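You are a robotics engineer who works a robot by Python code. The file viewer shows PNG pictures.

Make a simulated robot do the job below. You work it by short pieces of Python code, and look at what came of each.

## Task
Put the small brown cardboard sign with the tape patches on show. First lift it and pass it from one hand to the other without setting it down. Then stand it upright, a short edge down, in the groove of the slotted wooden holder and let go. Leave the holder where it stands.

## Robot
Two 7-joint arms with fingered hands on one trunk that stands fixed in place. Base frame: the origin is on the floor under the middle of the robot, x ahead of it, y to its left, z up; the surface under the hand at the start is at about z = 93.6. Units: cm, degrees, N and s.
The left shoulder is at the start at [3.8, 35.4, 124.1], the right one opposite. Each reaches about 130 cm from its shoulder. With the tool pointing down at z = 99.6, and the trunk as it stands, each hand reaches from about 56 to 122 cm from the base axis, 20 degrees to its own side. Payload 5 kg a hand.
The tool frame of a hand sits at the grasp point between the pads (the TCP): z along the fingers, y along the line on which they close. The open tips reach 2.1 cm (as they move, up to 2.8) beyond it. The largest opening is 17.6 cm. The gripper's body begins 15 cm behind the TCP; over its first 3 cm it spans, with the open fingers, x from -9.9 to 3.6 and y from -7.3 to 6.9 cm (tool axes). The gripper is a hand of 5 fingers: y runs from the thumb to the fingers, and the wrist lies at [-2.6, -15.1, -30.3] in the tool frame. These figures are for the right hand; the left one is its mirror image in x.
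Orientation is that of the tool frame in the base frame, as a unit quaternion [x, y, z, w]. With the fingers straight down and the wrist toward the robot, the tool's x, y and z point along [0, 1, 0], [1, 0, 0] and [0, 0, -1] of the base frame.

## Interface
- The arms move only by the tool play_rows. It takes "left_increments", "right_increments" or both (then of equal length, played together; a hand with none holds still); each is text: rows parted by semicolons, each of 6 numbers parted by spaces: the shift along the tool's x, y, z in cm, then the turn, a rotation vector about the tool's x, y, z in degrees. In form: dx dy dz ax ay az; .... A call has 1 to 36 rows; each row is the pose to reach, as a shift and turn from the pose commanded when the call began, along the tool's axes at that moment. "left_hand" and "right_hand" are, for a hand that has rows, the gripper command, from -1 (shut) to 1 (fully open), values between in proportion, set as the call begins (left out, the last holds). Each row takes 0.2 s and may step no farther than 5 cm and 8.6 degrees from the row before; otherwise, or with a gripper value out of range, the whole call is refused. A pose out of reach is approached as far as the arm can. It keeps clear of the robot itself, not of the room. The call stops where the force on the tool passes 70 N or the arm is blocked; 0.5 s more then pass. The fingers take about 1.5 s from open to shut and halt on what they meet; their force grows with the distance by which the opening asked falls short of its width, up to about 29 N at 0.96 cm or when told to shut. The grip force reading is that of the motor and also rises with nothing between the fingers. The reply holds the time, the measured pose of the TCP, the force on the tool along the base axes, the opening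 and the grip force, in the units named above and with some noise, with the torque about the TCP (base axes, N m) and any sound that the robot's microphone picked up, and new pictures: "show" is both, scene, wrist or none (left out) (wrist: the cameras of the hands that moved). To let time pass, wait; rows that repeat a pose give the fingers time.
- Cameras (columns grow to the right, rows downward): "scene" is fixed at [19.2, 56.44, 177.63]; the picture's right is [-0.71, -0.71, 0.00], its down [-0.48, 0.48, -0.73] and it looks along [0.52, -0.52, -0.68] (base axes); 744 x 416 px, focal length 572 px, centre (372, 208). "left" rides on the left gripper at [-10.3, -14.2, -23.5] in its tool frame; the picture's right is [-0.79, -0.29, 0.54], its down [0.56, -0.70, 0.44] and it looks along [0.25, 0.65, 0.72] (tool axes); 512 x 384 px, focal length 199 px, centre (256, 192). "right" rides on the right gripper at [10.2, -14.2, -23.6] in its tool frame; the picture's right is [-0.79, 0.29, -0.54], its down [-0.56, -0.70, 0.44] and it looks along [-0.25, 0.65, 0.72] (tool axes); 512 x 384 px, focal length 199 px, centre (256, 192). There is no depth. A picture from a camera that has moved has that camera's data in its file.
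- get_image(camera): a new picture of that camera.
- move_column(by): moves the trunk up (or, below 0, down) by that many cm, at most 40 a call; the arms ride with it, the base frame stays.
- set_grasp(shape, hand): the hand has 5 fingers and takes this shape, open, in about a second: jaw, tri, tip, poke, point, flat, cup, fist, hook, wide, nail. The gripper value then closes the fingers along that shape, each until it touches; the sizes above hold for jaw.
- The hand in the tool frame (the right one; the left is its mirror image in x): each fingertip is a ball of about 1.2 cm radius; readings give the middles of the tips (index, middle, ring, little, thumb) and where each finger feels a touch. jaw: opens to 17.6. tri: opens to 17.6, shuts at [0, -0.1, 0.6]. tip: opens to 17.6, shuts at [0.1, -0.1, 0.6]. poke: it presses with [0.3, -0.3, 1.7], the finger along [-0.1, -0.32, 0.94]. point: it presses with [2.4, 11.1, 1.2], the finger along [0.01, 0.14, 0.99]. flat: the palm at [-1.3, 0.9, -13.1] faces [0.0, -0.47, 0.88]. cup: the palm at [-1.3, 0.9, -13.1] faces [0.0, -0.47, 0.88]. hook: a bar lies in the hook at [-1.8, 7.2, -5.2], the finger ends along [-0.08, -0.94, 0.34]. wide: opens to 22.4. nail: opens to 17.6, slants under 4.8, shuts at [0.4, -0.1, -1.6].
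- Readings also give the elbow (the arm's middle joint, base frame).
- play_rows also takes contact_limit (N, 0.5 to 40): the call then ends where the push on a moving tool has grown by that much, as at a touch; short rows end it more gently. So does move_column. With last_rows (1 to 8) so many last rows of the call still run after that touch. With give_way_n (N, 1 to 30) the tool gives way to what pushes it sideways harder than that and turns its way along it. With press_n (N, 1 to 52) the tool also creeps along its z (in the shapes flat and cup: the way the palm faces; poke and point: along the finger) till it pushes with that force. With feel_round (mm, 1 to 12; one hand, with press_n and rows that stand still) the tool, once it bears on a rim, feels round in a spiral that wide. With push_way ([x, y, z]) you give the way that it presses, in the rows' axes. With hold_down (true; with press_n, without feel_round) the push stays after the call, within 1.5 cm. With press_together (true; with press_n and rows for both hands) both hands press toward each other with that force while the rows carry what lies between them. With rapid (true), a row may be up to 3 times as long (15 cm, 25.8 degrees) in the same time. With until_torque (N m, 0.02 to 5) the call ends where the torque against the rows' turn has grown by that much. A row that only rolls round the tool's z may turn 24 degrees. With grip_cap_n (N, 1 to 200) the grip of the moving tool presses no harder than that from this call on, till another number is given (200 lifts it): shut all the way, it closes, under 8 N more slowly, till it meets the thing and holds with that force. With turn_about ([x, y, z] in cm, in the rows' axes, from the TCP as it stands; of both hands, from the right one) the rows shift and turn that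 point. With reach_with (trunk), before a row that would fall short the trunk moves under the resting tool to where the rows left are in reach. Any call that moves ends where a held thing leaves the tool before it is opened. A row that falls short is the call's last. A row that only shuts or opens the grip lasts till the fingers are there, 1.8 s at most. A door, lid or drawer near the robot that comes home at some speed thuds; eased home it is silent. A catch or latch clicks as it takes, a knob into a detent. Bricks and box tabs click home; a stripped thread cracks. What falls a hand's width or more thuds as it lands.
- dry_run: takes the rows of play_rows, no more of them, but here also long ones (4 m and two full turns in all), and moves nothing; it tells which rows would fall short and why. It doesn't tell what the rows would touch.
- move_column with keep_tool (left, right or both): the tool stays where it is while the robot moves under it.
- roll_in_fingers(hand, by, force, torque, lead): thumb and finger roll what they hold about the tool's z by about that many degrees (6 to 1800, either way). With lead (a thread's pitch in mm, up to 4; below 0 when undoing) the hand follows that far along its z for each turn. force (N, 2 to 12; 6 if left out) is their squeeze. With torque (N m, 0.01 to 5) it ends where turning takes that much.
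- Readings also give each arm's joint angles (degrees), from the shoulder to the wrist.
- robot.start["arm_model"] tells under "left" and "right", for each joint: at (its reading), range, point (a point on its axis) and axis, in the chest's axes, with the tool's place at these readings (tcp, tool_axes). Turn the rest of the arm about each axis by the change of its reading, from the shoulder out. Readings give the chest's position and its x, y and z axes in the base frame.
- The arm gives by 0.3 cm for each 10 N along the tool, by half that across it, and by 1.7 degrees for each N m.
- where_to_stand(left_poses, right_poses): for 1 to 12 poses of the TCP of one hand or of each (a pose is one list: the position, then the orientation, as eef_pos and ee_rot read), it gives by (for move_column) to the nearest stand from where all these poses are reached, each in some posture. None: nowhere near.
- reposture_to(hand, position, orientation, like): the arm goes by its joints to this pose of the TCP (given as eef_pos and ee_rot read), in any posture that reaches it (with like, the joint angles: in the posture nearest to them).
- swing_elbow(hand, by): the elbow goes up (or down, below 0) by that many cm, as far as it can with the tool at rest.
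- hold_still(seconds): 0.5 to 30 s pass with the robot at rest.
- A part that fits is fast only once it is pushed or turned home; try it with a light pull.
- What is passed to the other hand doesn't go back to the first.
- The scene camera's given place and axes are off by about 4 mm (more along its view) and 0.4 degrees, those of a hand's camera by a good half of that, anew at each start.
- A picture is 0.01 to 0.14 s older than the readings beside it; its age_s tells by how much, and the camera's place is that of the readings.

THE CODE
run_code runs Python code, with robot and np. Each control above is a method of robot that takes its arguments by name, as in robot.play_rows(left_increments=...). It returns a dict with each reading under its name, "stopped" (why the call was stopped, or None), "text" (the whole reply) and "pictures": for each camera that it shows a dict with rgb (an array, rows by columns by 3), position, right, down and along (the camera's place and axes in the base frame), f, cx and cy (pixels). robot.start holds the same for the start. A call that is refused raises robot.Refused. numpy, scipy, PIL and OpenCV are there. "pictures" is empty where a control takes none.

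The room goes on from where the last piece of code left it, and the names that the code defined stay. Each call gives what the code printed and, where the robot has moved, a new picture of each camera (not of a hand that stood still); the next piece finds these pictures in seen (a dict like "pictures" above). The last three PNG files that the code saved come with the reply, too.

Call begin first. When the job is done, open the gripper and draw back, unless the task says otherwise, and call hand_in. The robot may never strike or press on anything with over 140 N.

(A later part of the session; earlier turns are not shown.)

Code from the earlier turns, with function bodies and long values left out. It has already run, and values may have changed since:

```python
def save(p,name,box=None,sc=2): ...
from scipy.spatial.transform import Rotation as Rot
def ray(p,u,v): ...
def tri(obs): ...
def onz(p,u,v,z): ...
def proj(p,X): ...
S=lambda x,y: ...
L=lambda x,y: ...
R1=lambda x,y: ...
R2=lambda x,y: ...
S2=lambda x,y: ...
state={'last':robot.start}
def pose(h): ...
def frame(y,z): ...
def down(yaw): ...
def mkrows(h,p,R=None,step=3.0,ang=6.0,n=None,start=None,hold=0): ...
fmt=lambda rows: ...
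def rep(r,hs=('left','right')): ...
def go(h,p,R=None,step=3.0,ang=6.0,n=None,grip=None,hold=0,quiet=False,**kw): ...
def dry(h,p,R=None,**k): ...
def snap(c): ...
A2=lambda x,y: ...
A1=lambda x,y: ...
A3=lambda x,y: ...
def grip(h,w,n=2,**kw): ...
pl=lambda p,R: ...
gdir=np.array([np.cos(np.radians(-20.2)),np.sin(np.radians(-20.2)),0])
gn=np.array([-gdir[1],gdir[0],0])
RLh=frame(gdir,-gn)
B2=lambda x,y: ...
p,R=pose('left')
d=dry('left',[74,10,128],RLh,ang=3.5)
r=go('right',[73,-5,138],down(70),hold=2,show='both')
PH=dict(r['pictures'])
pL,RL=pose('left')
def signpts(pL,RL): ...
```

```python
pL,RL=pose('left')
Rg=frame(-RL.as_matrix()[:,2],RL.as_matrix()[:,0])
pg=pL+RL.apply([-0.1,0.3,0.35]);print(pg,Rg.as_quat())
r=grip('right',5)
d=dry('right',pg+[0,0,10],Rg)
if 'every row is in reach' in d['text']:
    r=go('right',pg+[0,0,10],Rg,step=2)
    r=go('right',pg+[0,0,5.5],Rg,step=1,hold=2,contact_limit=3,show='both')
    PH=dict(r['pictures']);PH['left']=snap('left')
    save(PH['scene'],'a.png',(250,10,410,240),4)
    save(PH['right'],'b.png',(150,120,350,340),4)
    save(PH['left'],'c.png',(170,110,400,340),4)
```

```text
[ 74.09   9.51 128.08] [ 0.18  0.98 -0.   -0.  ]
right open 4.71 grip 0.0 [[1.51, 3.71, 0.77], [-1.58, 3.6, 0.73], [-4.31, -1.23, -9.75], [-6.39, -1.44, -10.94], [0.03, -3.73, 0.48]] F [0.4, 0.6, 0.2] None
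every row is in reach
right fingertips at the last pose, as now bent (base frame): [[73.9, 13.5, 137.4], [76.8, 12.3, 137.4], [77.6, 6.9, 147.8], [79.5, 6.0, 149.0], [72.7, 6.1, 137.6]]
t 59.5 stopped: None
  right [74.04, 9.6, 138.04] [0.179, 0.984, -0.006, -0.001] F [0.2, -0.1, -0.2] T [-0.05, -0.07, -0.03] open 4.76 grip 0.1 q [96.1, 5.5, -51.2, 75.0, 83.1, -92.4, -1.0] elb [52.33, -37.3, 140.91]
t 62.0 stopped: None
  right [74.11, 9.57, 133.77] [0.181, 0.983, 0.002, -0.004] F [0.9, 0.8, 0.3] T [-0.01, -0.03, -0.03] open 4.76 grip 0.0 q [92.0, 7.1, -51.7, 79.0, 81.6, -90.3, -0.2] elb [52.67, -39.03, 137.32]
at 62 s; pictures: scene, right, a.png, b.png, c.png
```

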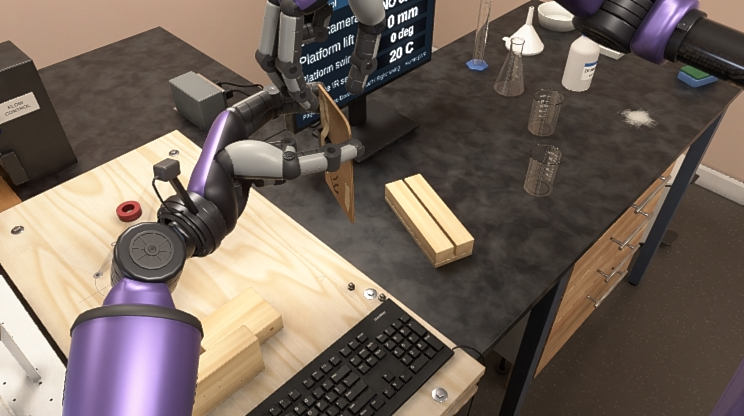

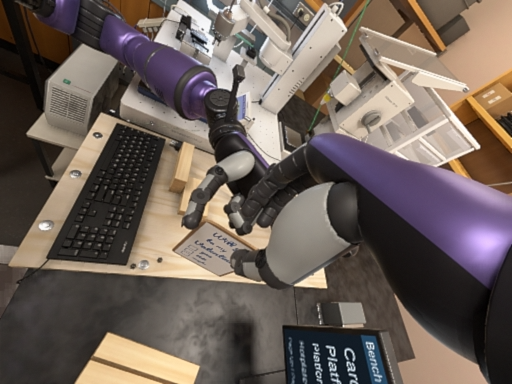

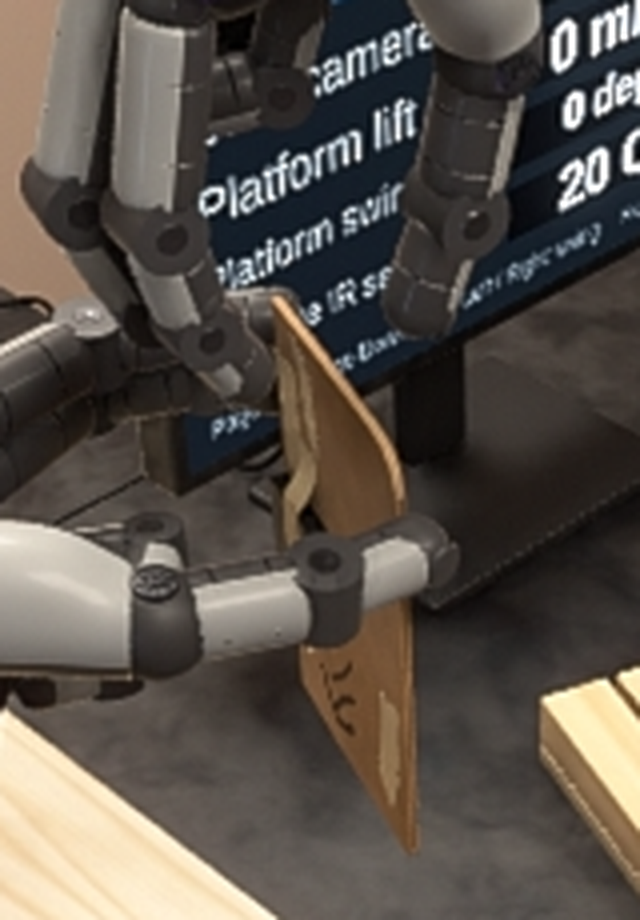

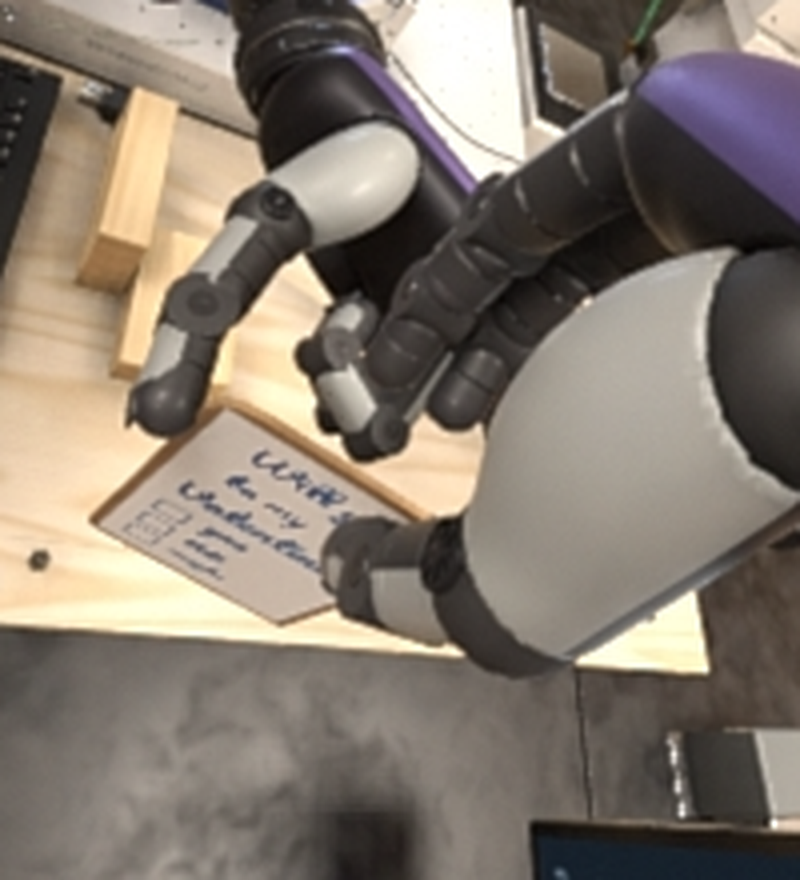

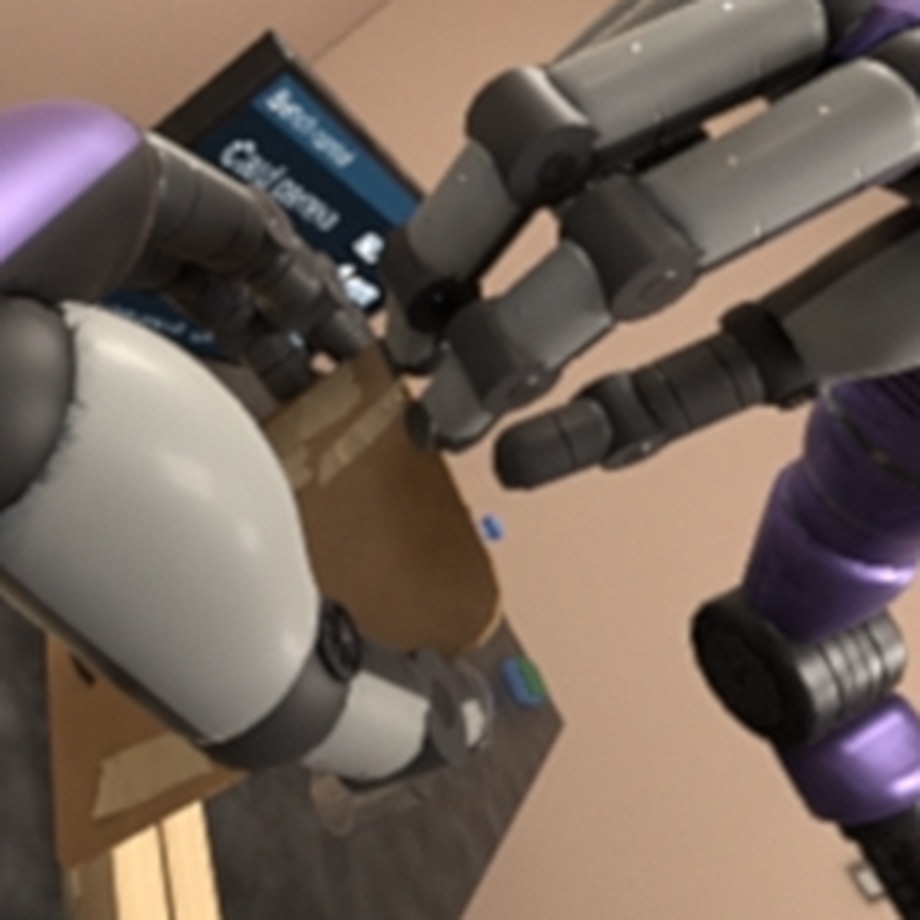

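```python
r=grip('right',3.2)
r=go('right',pg,Rg,step=0.8,hold=2,contact_limit=3,show='both')
print(r.get('left_touch'),r.get('right_touch'))
if not r['stopped']:
    r=grip('right',1.4,show='both');print(r.get('left_touch'),r.get('right_touch'))
PH=dict(r['pictures']);PH['left']=snap('left')
save(PH['scene'],'a.png',(250,10,410,240),4)
save(PH['right'],'b.png',(150,120,350,340),4)
save(PH['left'],'c.png',(170,110,400,340),4)
```

```text
right open 3.12 grip 0.1 [[1.53, 2.84, 0.75], [-1.64, 2.72, 0.67], [-4.26, -1.21, -9.65], [-6.27, -1.39, -10.79], [-0.01, -2.93, 0.47]] F [0.2, -0.6, 0.1] None
t 66.0 stopped: None
  right [74.05, 9.48, 128.11] [0.181, 0.983, -0.001, 0.001] F [-0.4, 0.7, -0.6] T [0.02, 0.0, -0.02] open 3.16 grip 0.1 q [87.5, 8.7, -53.2, 83.3, 78.9, -88.0, 0.3] elb [52.55, -40.19, 133.4]
[[-1.64, 6.31, 0.67], [1.46, 6.25, 0.59], None, None, [0.0, -6.17, 0.54]] None
right open 1.22 grip 0.1 [[1.49, 1.9, 0.67], [-1.56, 1.85, 0.65], [-4.26, -1.21, -9.65], [-6.42, -1.44, -10.77], [0.02, -2.2, 0.62]] F [0.2, 0.2, 0.0] None
[[-1.6, 6.28, 0.7], [1.43, 6.27, 0.64], None, None, [0.05, -6.23, 0.5]] None
at 68 s; pictures: scene, right, a.png, b.png, c.png
```

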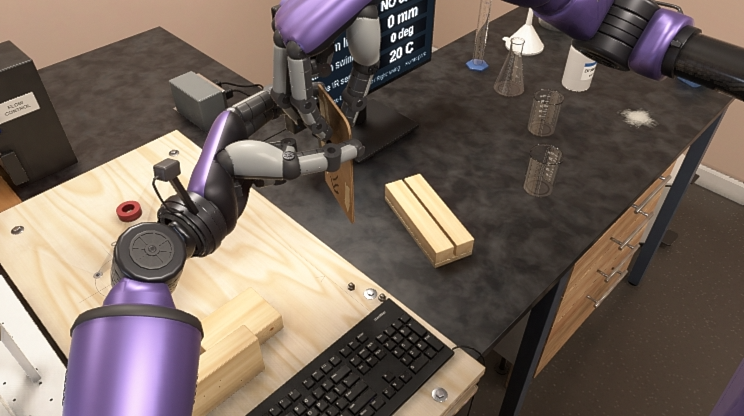

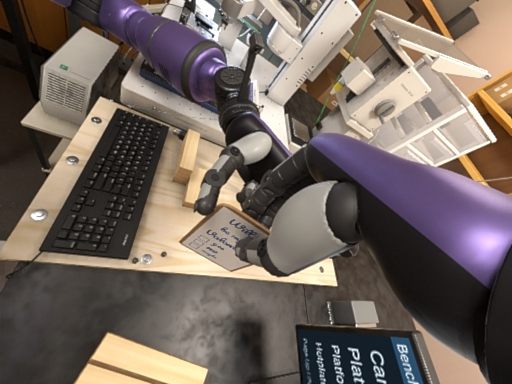

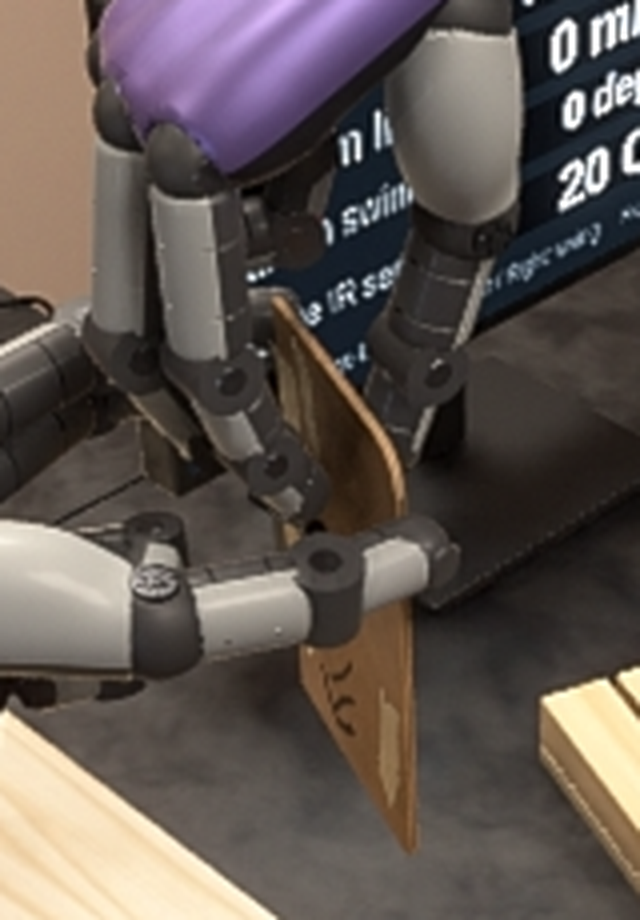

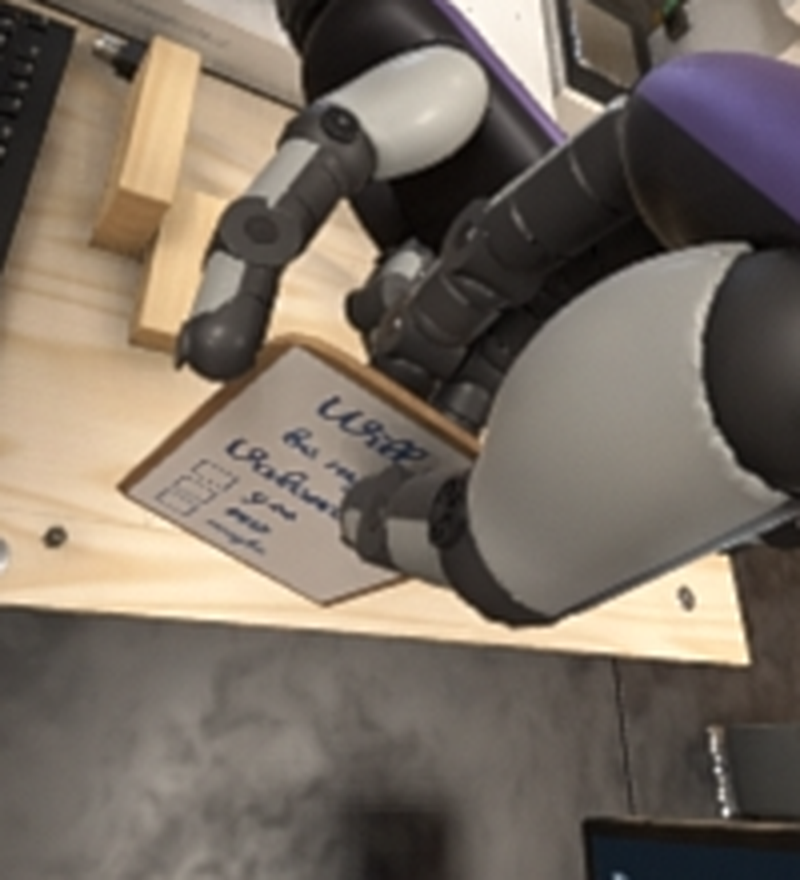

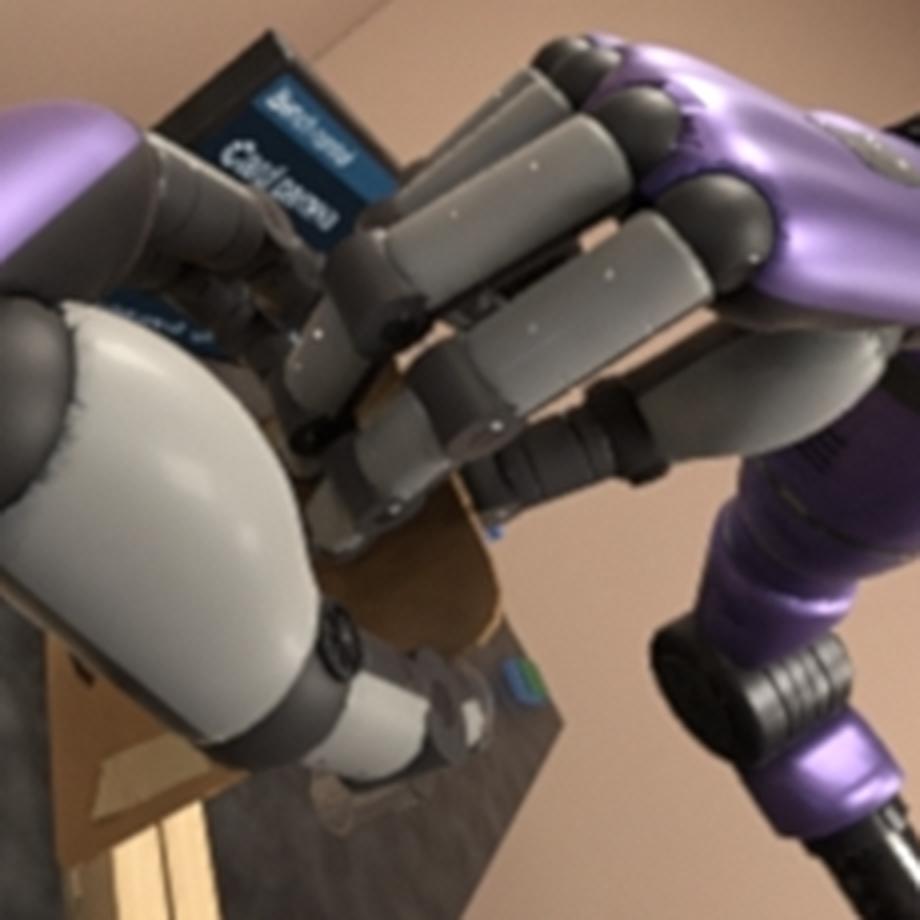

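```python
r=grip('right',0,n=5,grip_cap_n=15,show='both')
rep(r);print(r.get('left_touch'),r.get('right_touch'),r.get('left_mean force'),r.get('right_mean force'))
PH=dict(r['pictures'])
save(PH['scene'],'a.png',(250,10,410,240),4)
save(PH['right'],'b.png',(150,120,350,340),4)
```

```text
right open 0.0 grip 15.4 [[1.55, 1.24, 0.63], [-1.54, 1.17, 0.55], [-4.45, -1.15, -10.9], [-6.41, -1.12, -12.02], [0.07, -1.27, 0.5]] F [-1.7, -2.0, 0.1] None
t 69.5 stopped: None
  left [74.04, 9.93, 128.03] [-0.579, -0.403, 0.583, -0.404] F [0.7, 1.7, -0.2] T [0.03, -0.02, 0.05] open 11.97 grip 11.8 q [52.9, 46.6, -45.7, 100.7, 132.8, -36.7, 28.3] elb [32.6, 70.11, 114.0]
  right [74.05, 9.44, 128.08] [0.182, 0.983, -0.001, 0.001] F [-1.7, -2.0, 0.1] T [0.0, 0.02, -0.01] open 0.0 grip 15.4 q [87.4, 8.8, -53.2, 83.4, 78.9, -88.0, 0.3] elb [52.58, -40.29, 133.47]
[[-1.64, 6.33, 0.69], [1.48, 6.31, 0.6], None, None, [0.03, -6.2, 0.48]] [[1.54, 0.17, 0.71], [-1.47, 0.21, 0.62], None, None, [0.06, -0.16, 0.43]] [0.71, 0.85, -0.55] [-0.67, -0.89, -0.04]
at 69 s; pictures: scene, right, a.png, b.png
```

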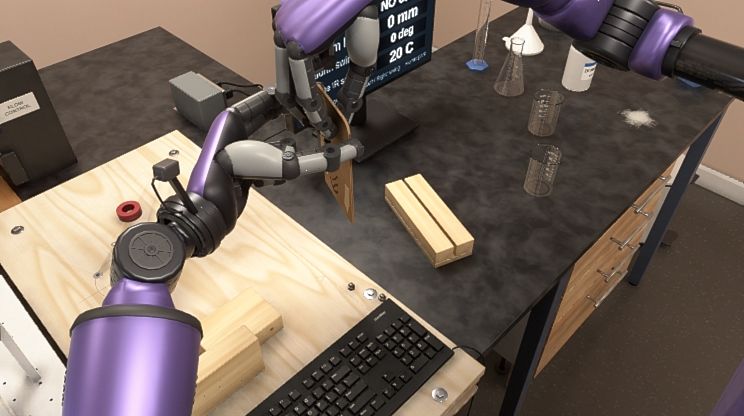

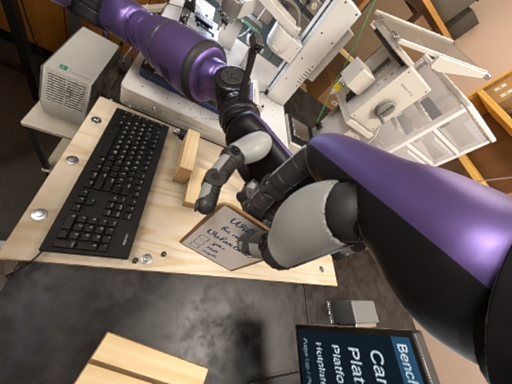

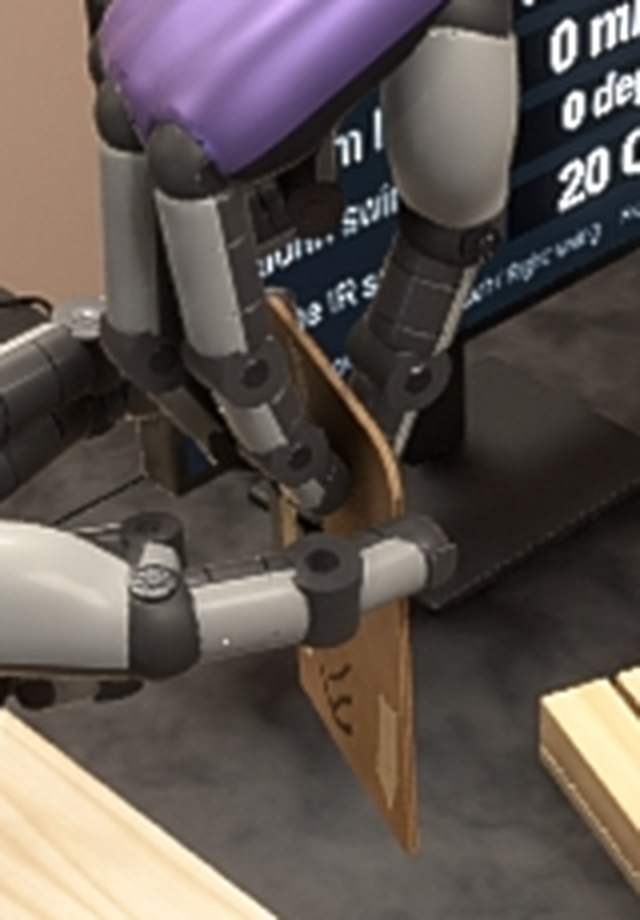

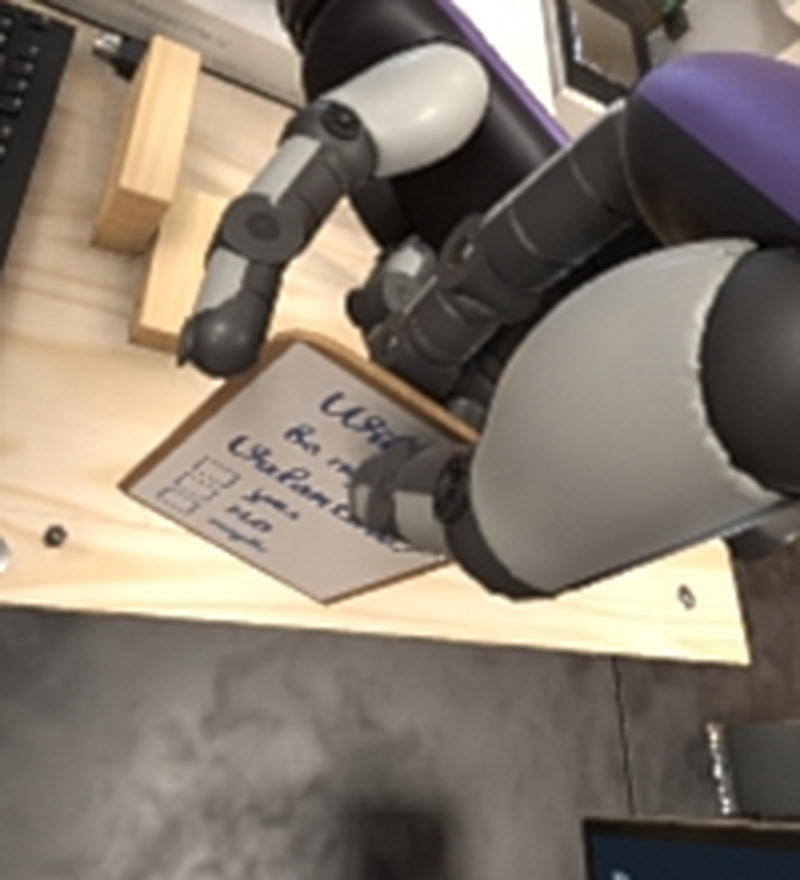

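```python
r=grip('left',13.0,n=3)
print(r.get('left_touch'),r.get('right_touch'))
r=grip('left',16,n=3)
print(r.get('left_touch'),r.get('right_touch'))
if r.get('right_touch') and not r.get('left_touch'):
    pL,RL=pose('left')
    r=go('left',pL+RL.apply([0,0,-14]),RL,step=1.5,hold=2,show='both');print(r.get('right_touch'),r['right_grip_force'])
PH={c:snap(c) for c in ('scene','left','right')}
save(PH['scene'],'a.png',(250,10,410,240),4)
save(PH['right'],'b.png',(150,120,350,340),4)
save(PH['left'],'c.png',None,2)
```

```text
left open 12.89 grip 0.1 [[-1.56, 7.74, 0.66], [1.49, 7.82, 0.71], [4.43, -1.16, -9.92], [6.38, -1.52, -10.95], [-0.01, -7.97, 0.6]] F [0.0, -0.2, -0.3] None
None [[1.52, 0.24, 0.71], [-1.46, 0.22, 0.64], None, None, [0.0, -0.2, 0.57]]
left open 15.9 grip 0.0 [[-1.46, 9.19, 0.69], [1.46, 9.17, 0.66], [4.43, -1.29, -9.67], [6.4, -1.45, -10.82], [-0.01, -9.35, 0.54]] F [0.2, -0.1, -0.6] None
None [[1.52, 0.22, 0.75], [-1.51, 0.2, 0.65], None, None, [-0.02, -0.22, 0.55]]
t 75.1 stopped: None
  left [78.72, 22.95, 127.83] [-0.579, -0.403, 0.583, -0.403] F [-0.5, 0.2, 0.1] T [-0.03, 0.0, 0.01] open 15.9 grip 0.1 q [51.4, 48.3, -37.9, 87.6, 139.6, -52.3, 20.5] elb [31.21, 71.03, 114.6]
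[[1.51, 0.23, 0.67], [-1.51, 0.21, 0.57], None, None, [0.0, -0.2, 0.59]] 14.8
at 75 s; pictures: scene, left, a.png, b.png, c.png
```

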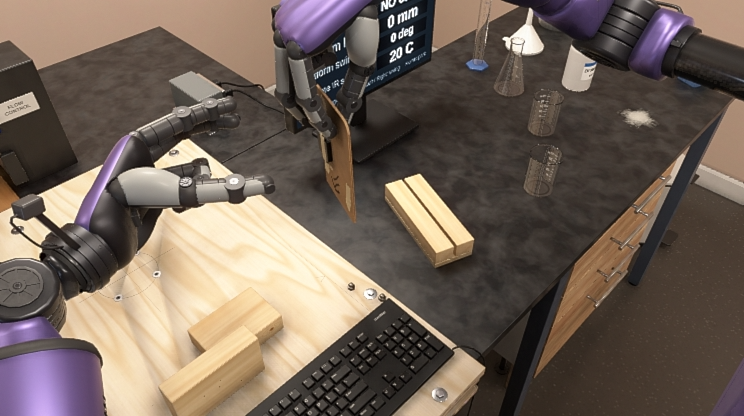

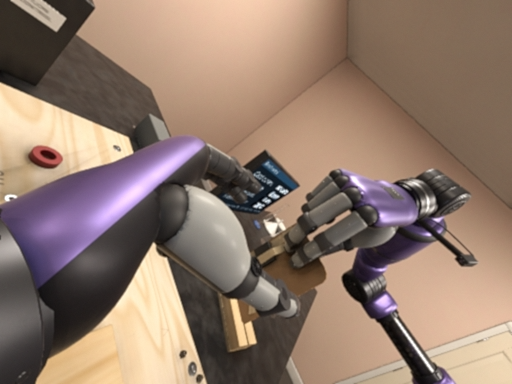

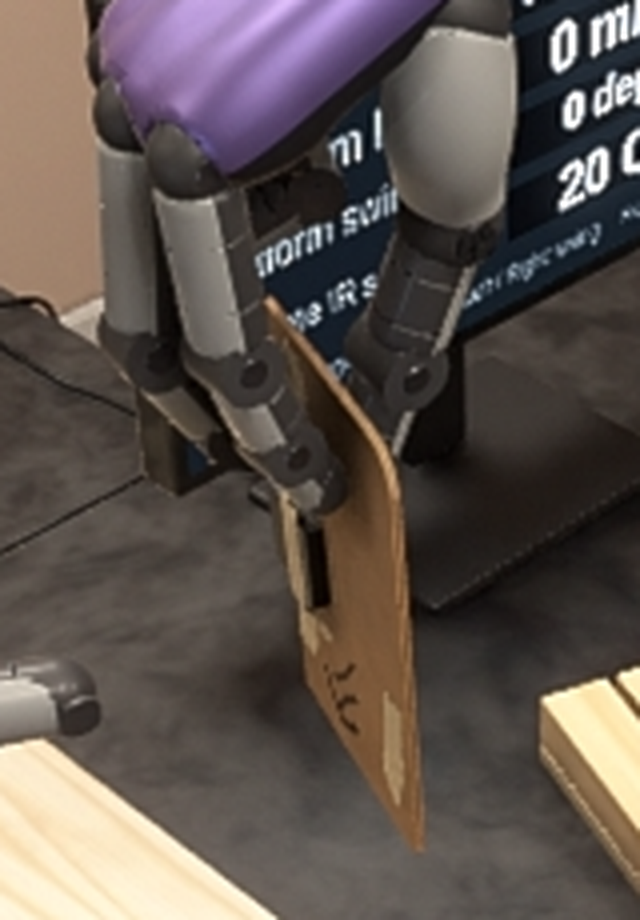

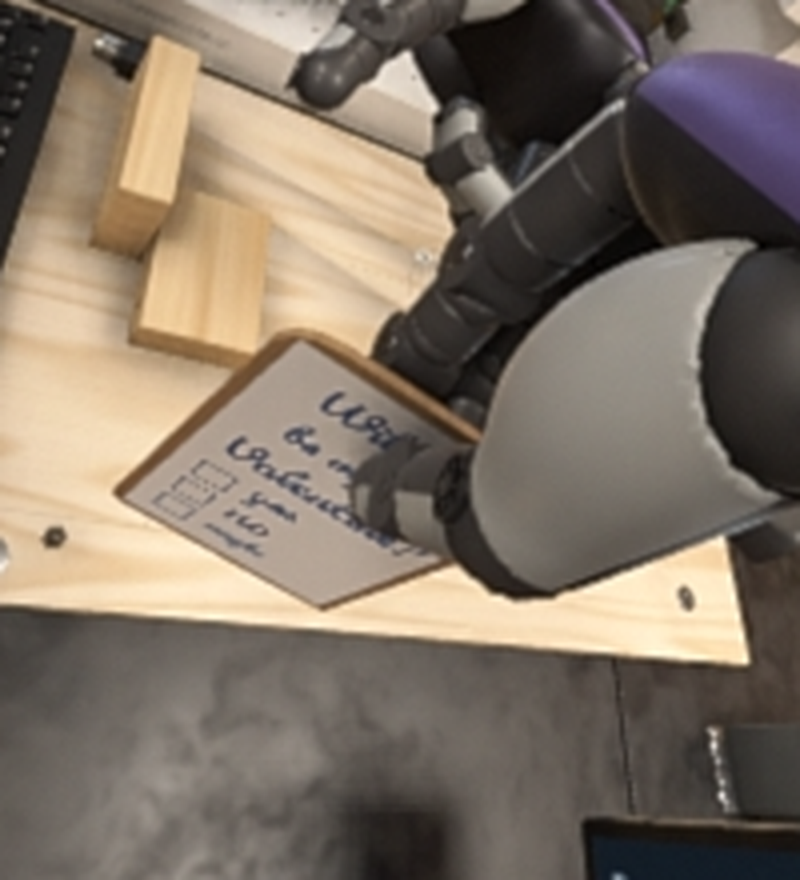

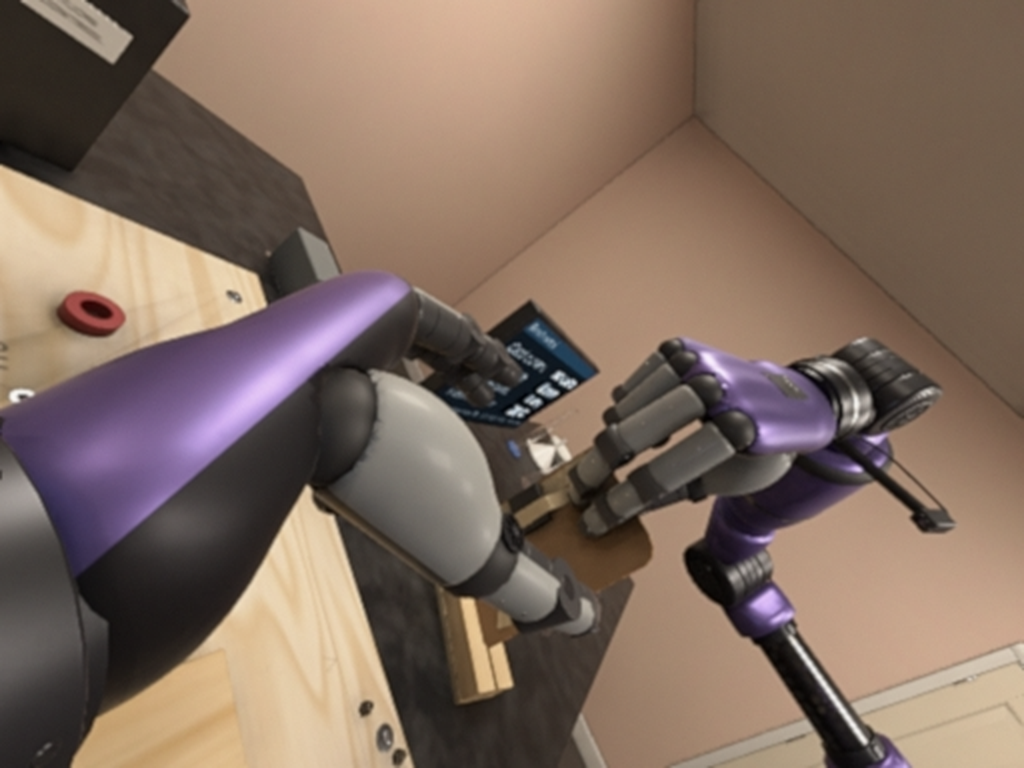

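```python
RG=frame(gn,[0,0,-1])
d=dry('right',[69.9,-10.55,126],RG)
if 'every row is in reach' in d['text']:
    r=go('right',[69.9,-10.55,126],RG,step=1.8)
    r=go('right',[69.9,-10.55,120.5],RG,step=1.2,hold=3,show='both');print(r.get('right_touch'))
    Q1=dict(r['pictures'])
    save(Q1['scene'],'a.png',(370,80,500,290),5)
    save(Q1['right'],'b.png',(130,170,290,330),6)
# candidate viewing poses for the left camera
camL=np.array([-10.3,-14.2,-23.5])
for yaw,pitch,cam in [(0,30,[44,-0.9,122]),(10,35,[44,-0.9,120]),(-10,35,[44,-0.9,120]),(20,30,[44,-0.9,122])]:
    R=Rot.from_euler('z',yaw,degrees=True)*Rot.from_euler('y',-pitch,degrees=True)*down(0)
    p=np.array(cam)-R.apply(camL)
    cp=dict(position=np.array(cam),right=R.apply([-0.79,-0.29,0.54]),down=R.apply([0.56,-0.70,0.44]),along=R.apply([0.25,0.65,0.72]),f=199,cx=256,cy=192)
    print(yaw,pitch,p,'wrist',p+R.apply([2.6,-15.1,-30.3]),proj(cp,[64,-8.4,99]),proj(cp,[64,-8.4,118]))
    dry('left',p,R)
```

```text
every row is in reach
right fingertips at the last pose, as now bent (base frame): [[68.9, -9.0, 125.2], [71.8, -10.0, 125.2], [73.8, -12.9, 137.4], [75.7, -13.7, 138.3], [69.5, -11.9, 125.4]]
t 78.0 stopped: None
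  right [69.82, -10.64, 125.98] [0.175, 0.985, 0.007, 0.002] F [-0.8, 0.2, -0.3] T [0.06, 0.03, 0.06] open 0.0 grip 15.1 q [79.7, 29.4, -45.9, 101.5, 87.4, -91.2, -3.1] elb [47.1, -57.63, 127.91]
t 79.6 stopped: None
  right [69.99, -10.64, 120.28] [0.174, 0.985, -0.005, -0.001] F [-0.5, 0.1, 0.4] T [0.0, -0.03, -0.02] open 0.0 grip 15.2 q [75.8, 30.0, -47.7, 103.0, 84.6, -89.3, -4.2] elb [46.22, -58.08, 125.17]
[[1.5, 0.18, 0.68], [-1.49, 0.21, 0.6], None, None, [-0.04, -0.16, 0.61]]
0 30 [ 68.05   9.4  108.75] wrist [ 39.82  12.   127.44] [429.06 233.5 ] [353.98  91.25]
every row is in reach
left fingertips at the last pose, as now bent (base frame): [[76.4, 7.8, 112.7], [76.4, 10.8, 112.7], [62.1, 13.7, 116.5], [61.5, 15.7, 117.4], [60.2, 9.3, 103.6]]
10 35 [ 66.94  13.6  108.89] wrist [ 37.19  11.   125.05] [490.77 233.54] [402.51  54.2 ]
every row is in reach
left fingertips at the last pose, as now bent (base frame): [[75.1, 13.4, 113.6], [74.5, 16.4, 113.6], [59.7, 16.7, 116.1], [58.6, 18.5, 116.9], [59.7, 12.2, 103.1]]
-10 35 [ 70.52   4.88 108.89] wrist [ 41.67  12.61 125.05] [403.69 252.03] [316.03 115.64]
every row is in reach
left fingertips at the last pose, as now bent (base frame): [[78.1, 2.0, 113.6], [78.7, 4.9, 113.6], [64.8, 10.3, 116.1], [64.4, 12.4, 116.9], [63.3, 6.1, 103.1]]
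20 30 [ 63.07  17.   108.75] wrist [ 35.66   9.79 127.44] [530.78 221.99] [471.11  17.74]
every row is in reach
left fingertips at the last pose, as now bent (base frame): [[71.4, 18.4, 112.7], [70.4, 21.2, 112.7], [56.0, 19.0, 116.5], [54.7, 20.6, 117.4], [55.7, 14.2, 103.6]]
at 80 s; pictures: scene, right, a.png, b.png
```

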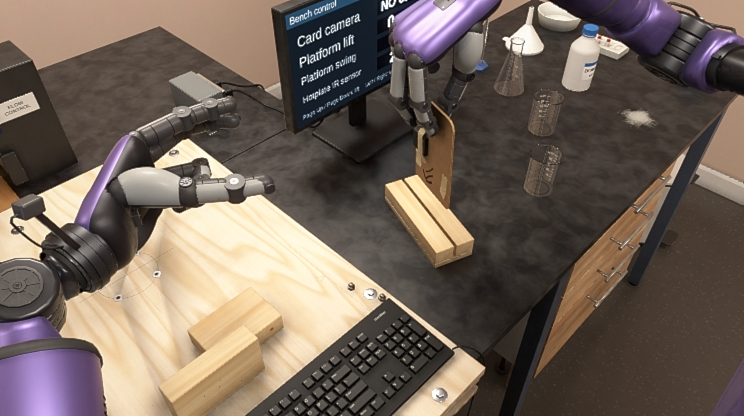

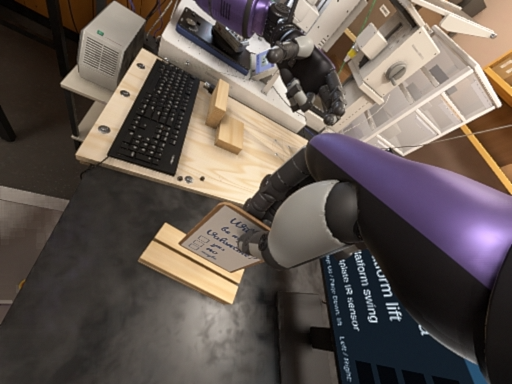

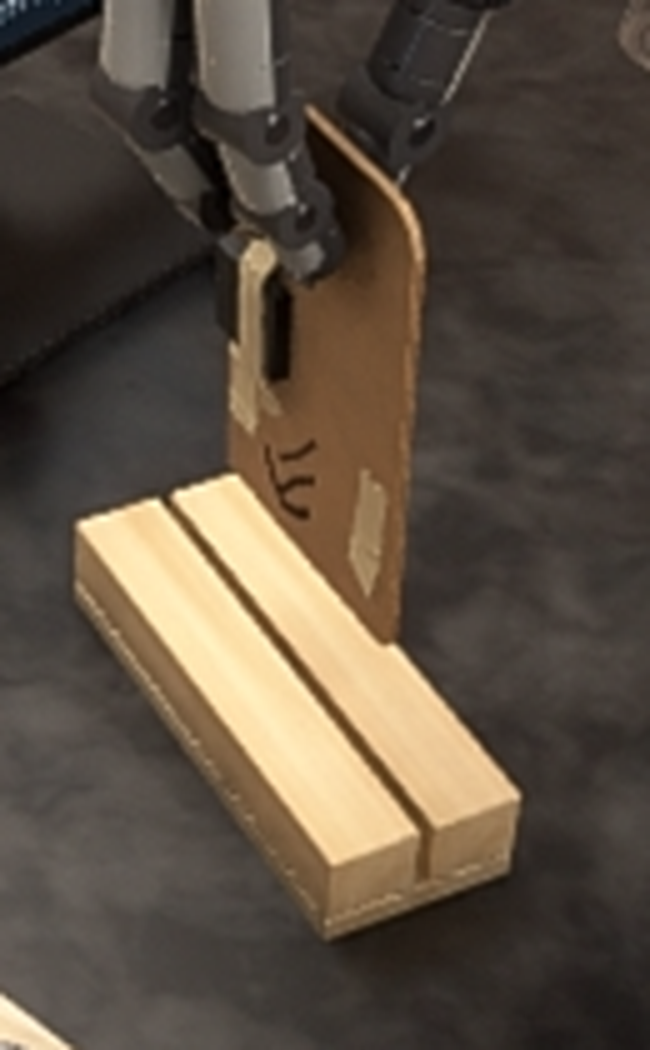

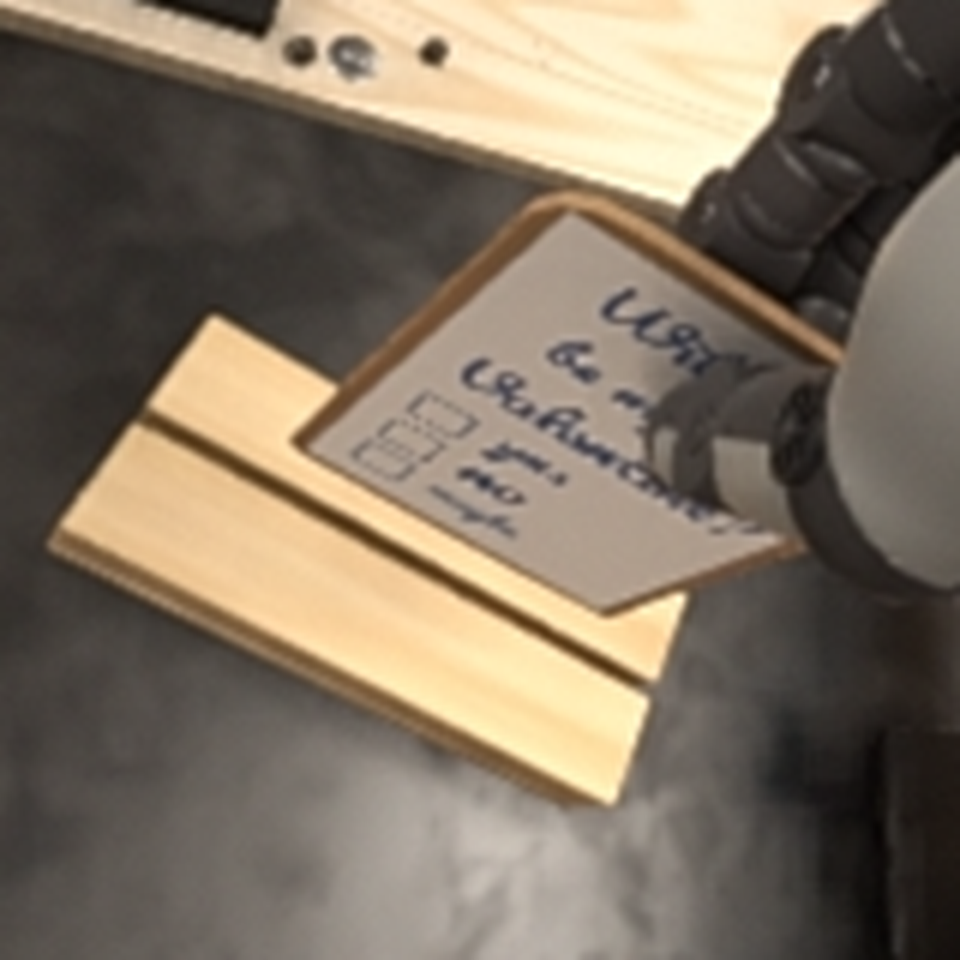

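```python
Rv=Rot.from_euler('y',-30,degrees=True)*down(0)
pv=np.array([44,-1.0,124])-Rv.apply(camL)
d=dry('left',pv+[0,4,10],Rv,ang=5)
if 'every row is in reach' in d['text']:
    r=go('left',pv+[0,4,10],Rv,ang=5)
    r=go('left',pv,Rv,step=1.5,hold=3,show='both',contact_limit=8)
    rep(r,('right',))
    Q2={c:snap(c) for c in ('scene','left','right')}
    print(Q2['left']['position'])
    save(Q2['left'],'a.png',(300,60,512,384),3.5)
```

```text
every row is in reach
left fingertips at the last pose, as now bent (base frame): [[76.4, 11.7, 124.7], [76.4, 14.7, 124.7], [62.1, 17.6, 128.5], [61.4, 19.6, 129.4], [60.2, 13.2, 115.6]]
t 85.0 stopped: None
  left [68.24, 13.13, 120.61] [0.682, 0.684, 0.184, 0.185] F [0.4, -0.5, -0.9] T [-0.01, 0.0, 0.01] open 15.9 grip 0.0 q [89.3, 34.7, -79.4, 139.0, 26.5, -106.3, 88.4] elb [45.86, 60.85, 133.58]
t 90.7 stopped: None
  left [67.86, 9.34, 110.82] [0.683, 0.683, 0.183, 0.181] F [0.1, -0.4, 1.5] T [0.03, 0.05, -0.03] open 15.9 grip 0.0 q [81.6, 29.8, -88.0, 136.5, 13.9, -106.8, 92.1] elb [47.08, 57.07, 127.53]
t 90.7 stopped: None
  right [69.99, -10.64, 120.27] [0.174, 0.985, -0.005, -0.001] F [0.1, -0.1, -0.6] T [0.0, 0.0, 0.03] open 0.0 grip 15.4 q [76.0, 30.4, -48.4, 103.0, 84.9, -88.6, -4.2] elb [45.94, -58.15, 125.6]
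[ 43.95  -1.04 124.12]
at 91 s; pictures: scene, left, a.png
```

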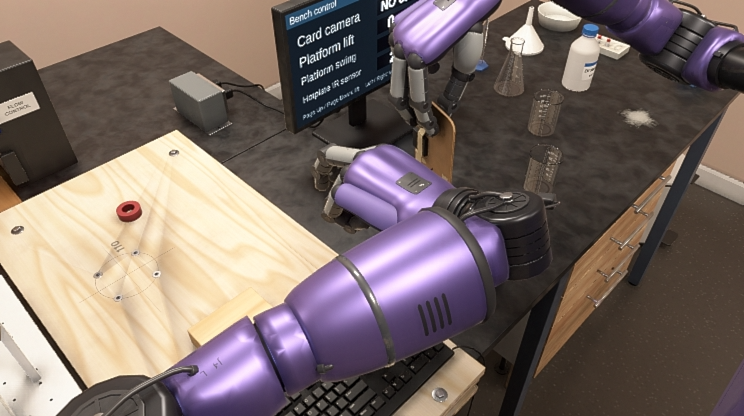

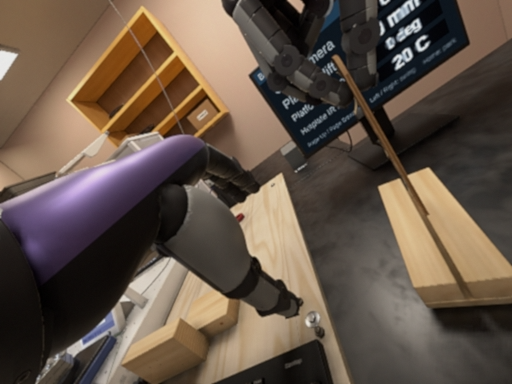

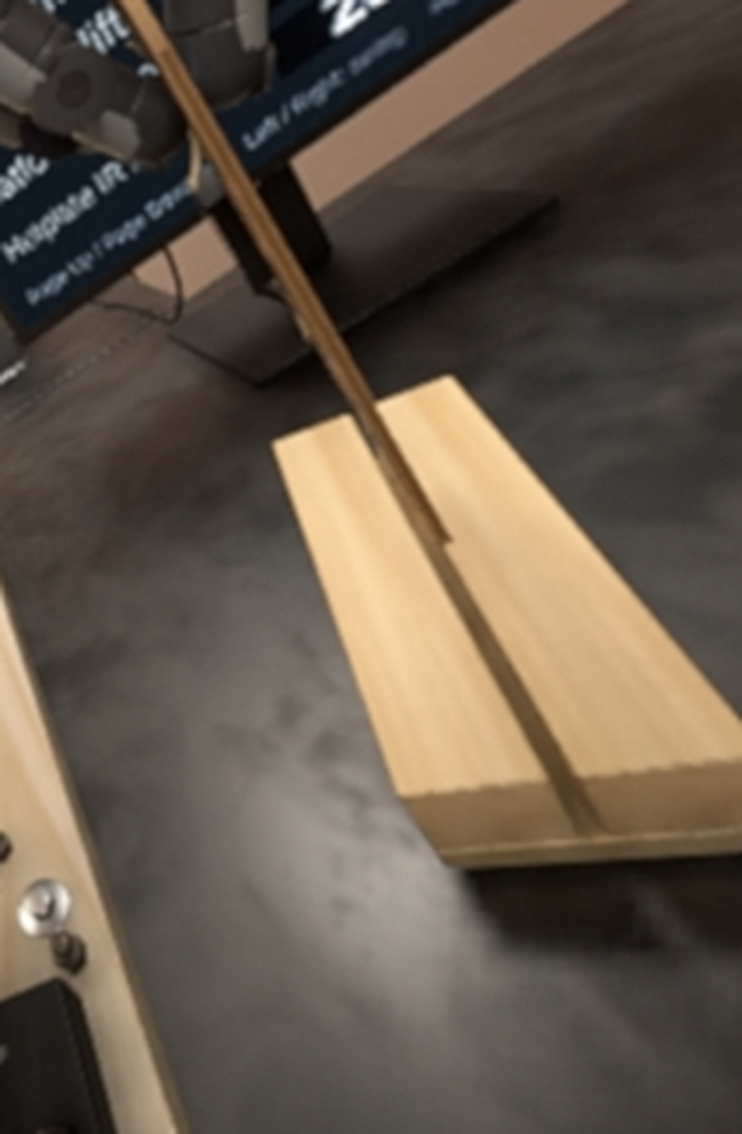

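```python
import cv2
def virt(p,pitch=32,f=1100,W=500,H=1100):
    a=np.radians(pitch);al=gdir*np.cos(a)+np.array([0,0,-np.sin(a)]);rt=-gn;dn=np.cross(al,rt)
    v=dict(position=np.array(p['position']),right=rt,down=dn,along=al,f=f,cx=W/2,cy=H/2)
    uu,vv=np.meshgrid(np.arange(W)+.5,np.arange(H)+.5)
    D=al+rt*((uu-W/2)/f)[...,None]+dn*((vv-H/2)/f)[...,None]
    z=D@p['along'];mx=p['cx']+p['f']*(D@p['right'])/z-.5;my=p['cy']+p['f']*(D@p['down'])/z-.5
    v['rgb']=cv2.remap(p['rgb'].astype(np.uint8),mx.astype(np.float32),my.astype(np.float32),cv2.INTER_CUBIC)
    return v
V=virt(Q2['left'],pitch=35);save(V,'a.png',None,1)
save(V,'b.png',(170,380,330,980),2)
Sc=lambda x,y:(Q1['scene'],370+x/5,80+y/5)
Rc=lambda x,y:(Q1['right'],130+x/6,170+y/6)
Lc=lambda x,y:(Q2['left'],300+x/3.5,60+y/3.5)
c0=np.array([69.9,-10.55,0])
def G(X):X=np.array(X)-c0;return np.array([X@gdir,X@gn,X[2]])
for n,o in dict(hA=[S2(152,207),R2(708,87),Lc(273,443),Rc(689,596)],hB=[S2(360,142),R2(851,256),Lc(452,375),Rc(613,806)],hC=[S2(455,617),R2(98,603),Lc(398,796),Rc(214,312)],
  g1=[S2(250,178),R2(772,163),Lc(351,413),Rc(659,680)],g3=[S2(562,580),R2(203,716),Lc(549,781),Rc(146,408)],g4=[S2(580,574),R2(218,735),Lc(580,778),Rc(137,421)],
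  nearbot=[Sc(392,648),Rc(290,440),Lc(447,545)],farbot=[Sc(230,468),Rc(607,617)]).items():
    X,e=tri(o);print(n,G(X),e)
```

```text
hA [11.22  3.92 98.1 ] [0.4  0.19 0.07 0.25]
hB [11.07 -4.48 98.26] [0.47 0.11 0.12 0.25]
hC [-10.94   3.94  98.77] [0.57 0.13 0.3  0.26]
g1 [11.03  0.13 98.31] [0.35 0.12 0.22 0.13]
g3 [-10.86   0.03  98.58] [0.57 0.1  0.15 0.37]
g4 [-10.88  -0.58  98.64] [0.55 0.1  0.22 0.28]
nearbot [ -6.56  -0.56 104.29] [0.43 0.3  0.14]
farbot [  6.02  -0.34 103.69] [0.3 0.3]
at 91 s; pictures: a.png, b.png
```

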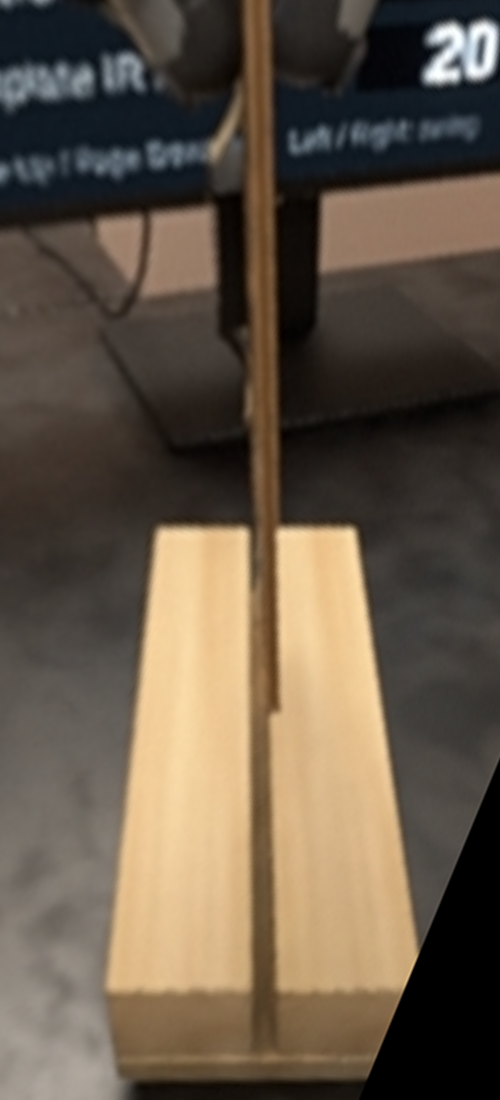

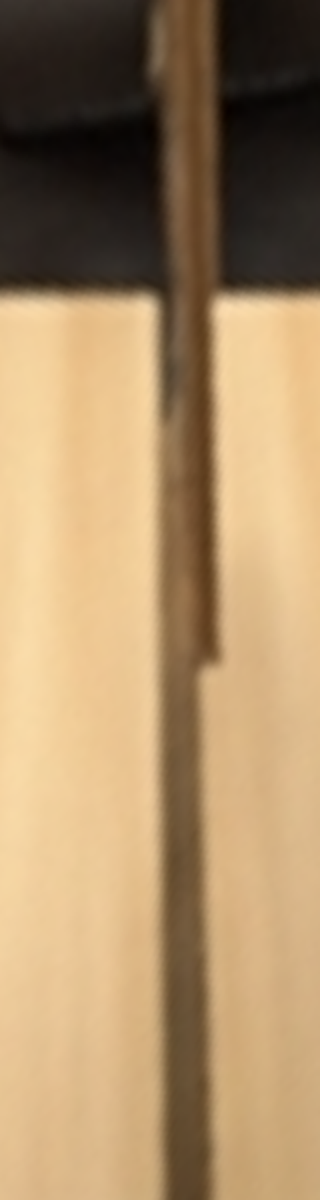

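```python
def ong(p,u,v,g):
    o,d=ray(p,u,v);t=(g-(o-c0)@gdir)/(d@gdir);return G(o+t*d)
print('cam',G(V['position']))
for u,v in [(252,992),(274,992),(106,992),(420,990),(249,527),(156,527),(357,527),(251.5,720),(269.5,720)]:print((u,v),G(onz(V,u,v,98.6)))
for u,v in [(280,712),(277,500),(262,500),(276,300),(256,300),(271,20),(246,20)]:print((u,v),ong(V,u,v,-6.4))
print('groove bottom',ong(V,263,1052,-10.9),'holder bottom',ong(V,263,1080,-10.9),'top',ong(V,263,992,-10.9))
pR,RR=pose('right');print(G(pR),(RG.inv()*RR).as_rotvec(degrees=True))
```

```text
cam [-27.64  -0.04 124.12]
(252, 992) [-11.    -0.09  98.6 ]
(274, 992) [-11.    -0.65  98.6 ]
(106, 992) [-11.     3.67  98.6 ]
(420, 990) [-10.94  -4.41  98.6 ]
(249, 527) [10.48  0.01 98.6 ]
(156, 527) [10.48  3.88 98.6 ]
(357, 527) [10.48 -4.5  98.6 ]
(251.5, 720) [-1.01 -0.09 98.6 ]
(269.5, 720) [-1.01 -0.68 98.6 ]
(280, 712) [ -6.4   -0.82 104.05]
(277, 500) [ -6.4   -0.65 110.64]
(262, 500) [ -6.4   -0.31 110.64]
(276, 300) [ -6.4   -0.56 115.45]
(256, 300) [ -6.4   -0.16 115.45]
(271, 20) [ -6.4   -0.41 120.65]
(246, 20) [ -6.4    0.04 120.65]
groove bottom [-10.9   -0.39  95.67] holder bottom [-10.9   -0.4   94.26] top [-10.9   -0.37  98.45]
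[  0.12  -0.05 120.27] [ 0.58  0.01 -0.16]
at 91 s; pictures: none, as the robot has not moved
```

```python
def W(g,n,z):return c0+g*gdir+n*gn+np.array([0,0,z])
RI=RG*Rot.from_rotvec([-0.95,0,0.7],degrees=True)
r=go('right',W(0.2,-0.27,115.9),RI,step=0.6,hold=4)
def look():
    global V,Q3
    Q3={c:snap(c) for c in ('left','right')}
    V=virt(Q3['left'],pitch=35);save(V,'a.png',None,1)
    save(V,'b.png',(170,480,350,1060),2)
    save(Q3['right'],'c.png',(130,170,290,330),6)
    pR,RR=pose('right');print(G(pR),(RG.inv()*RR).as_rotvec(degrees=True))
look()
```

```text
t 93.2 stopped: None
  right [70.1, -10.88, 116.01] [0.182, 0.983, 0.004, 0.002] F [0.3, 1.0, -0.1] T [-0.03, -0.01, 0.01] open 0.0 grip 14.0 q [71.8, 32.3, -48.7, 105.7, 82.2, -85.2, -4.4] elb [44.67, -59.97, 122.39]
[  0.3   -0.24 116.01] [-0.49 -0.15  0.78]
at 93 s; pictures: scene, right, a.png, b.png, c.png
```

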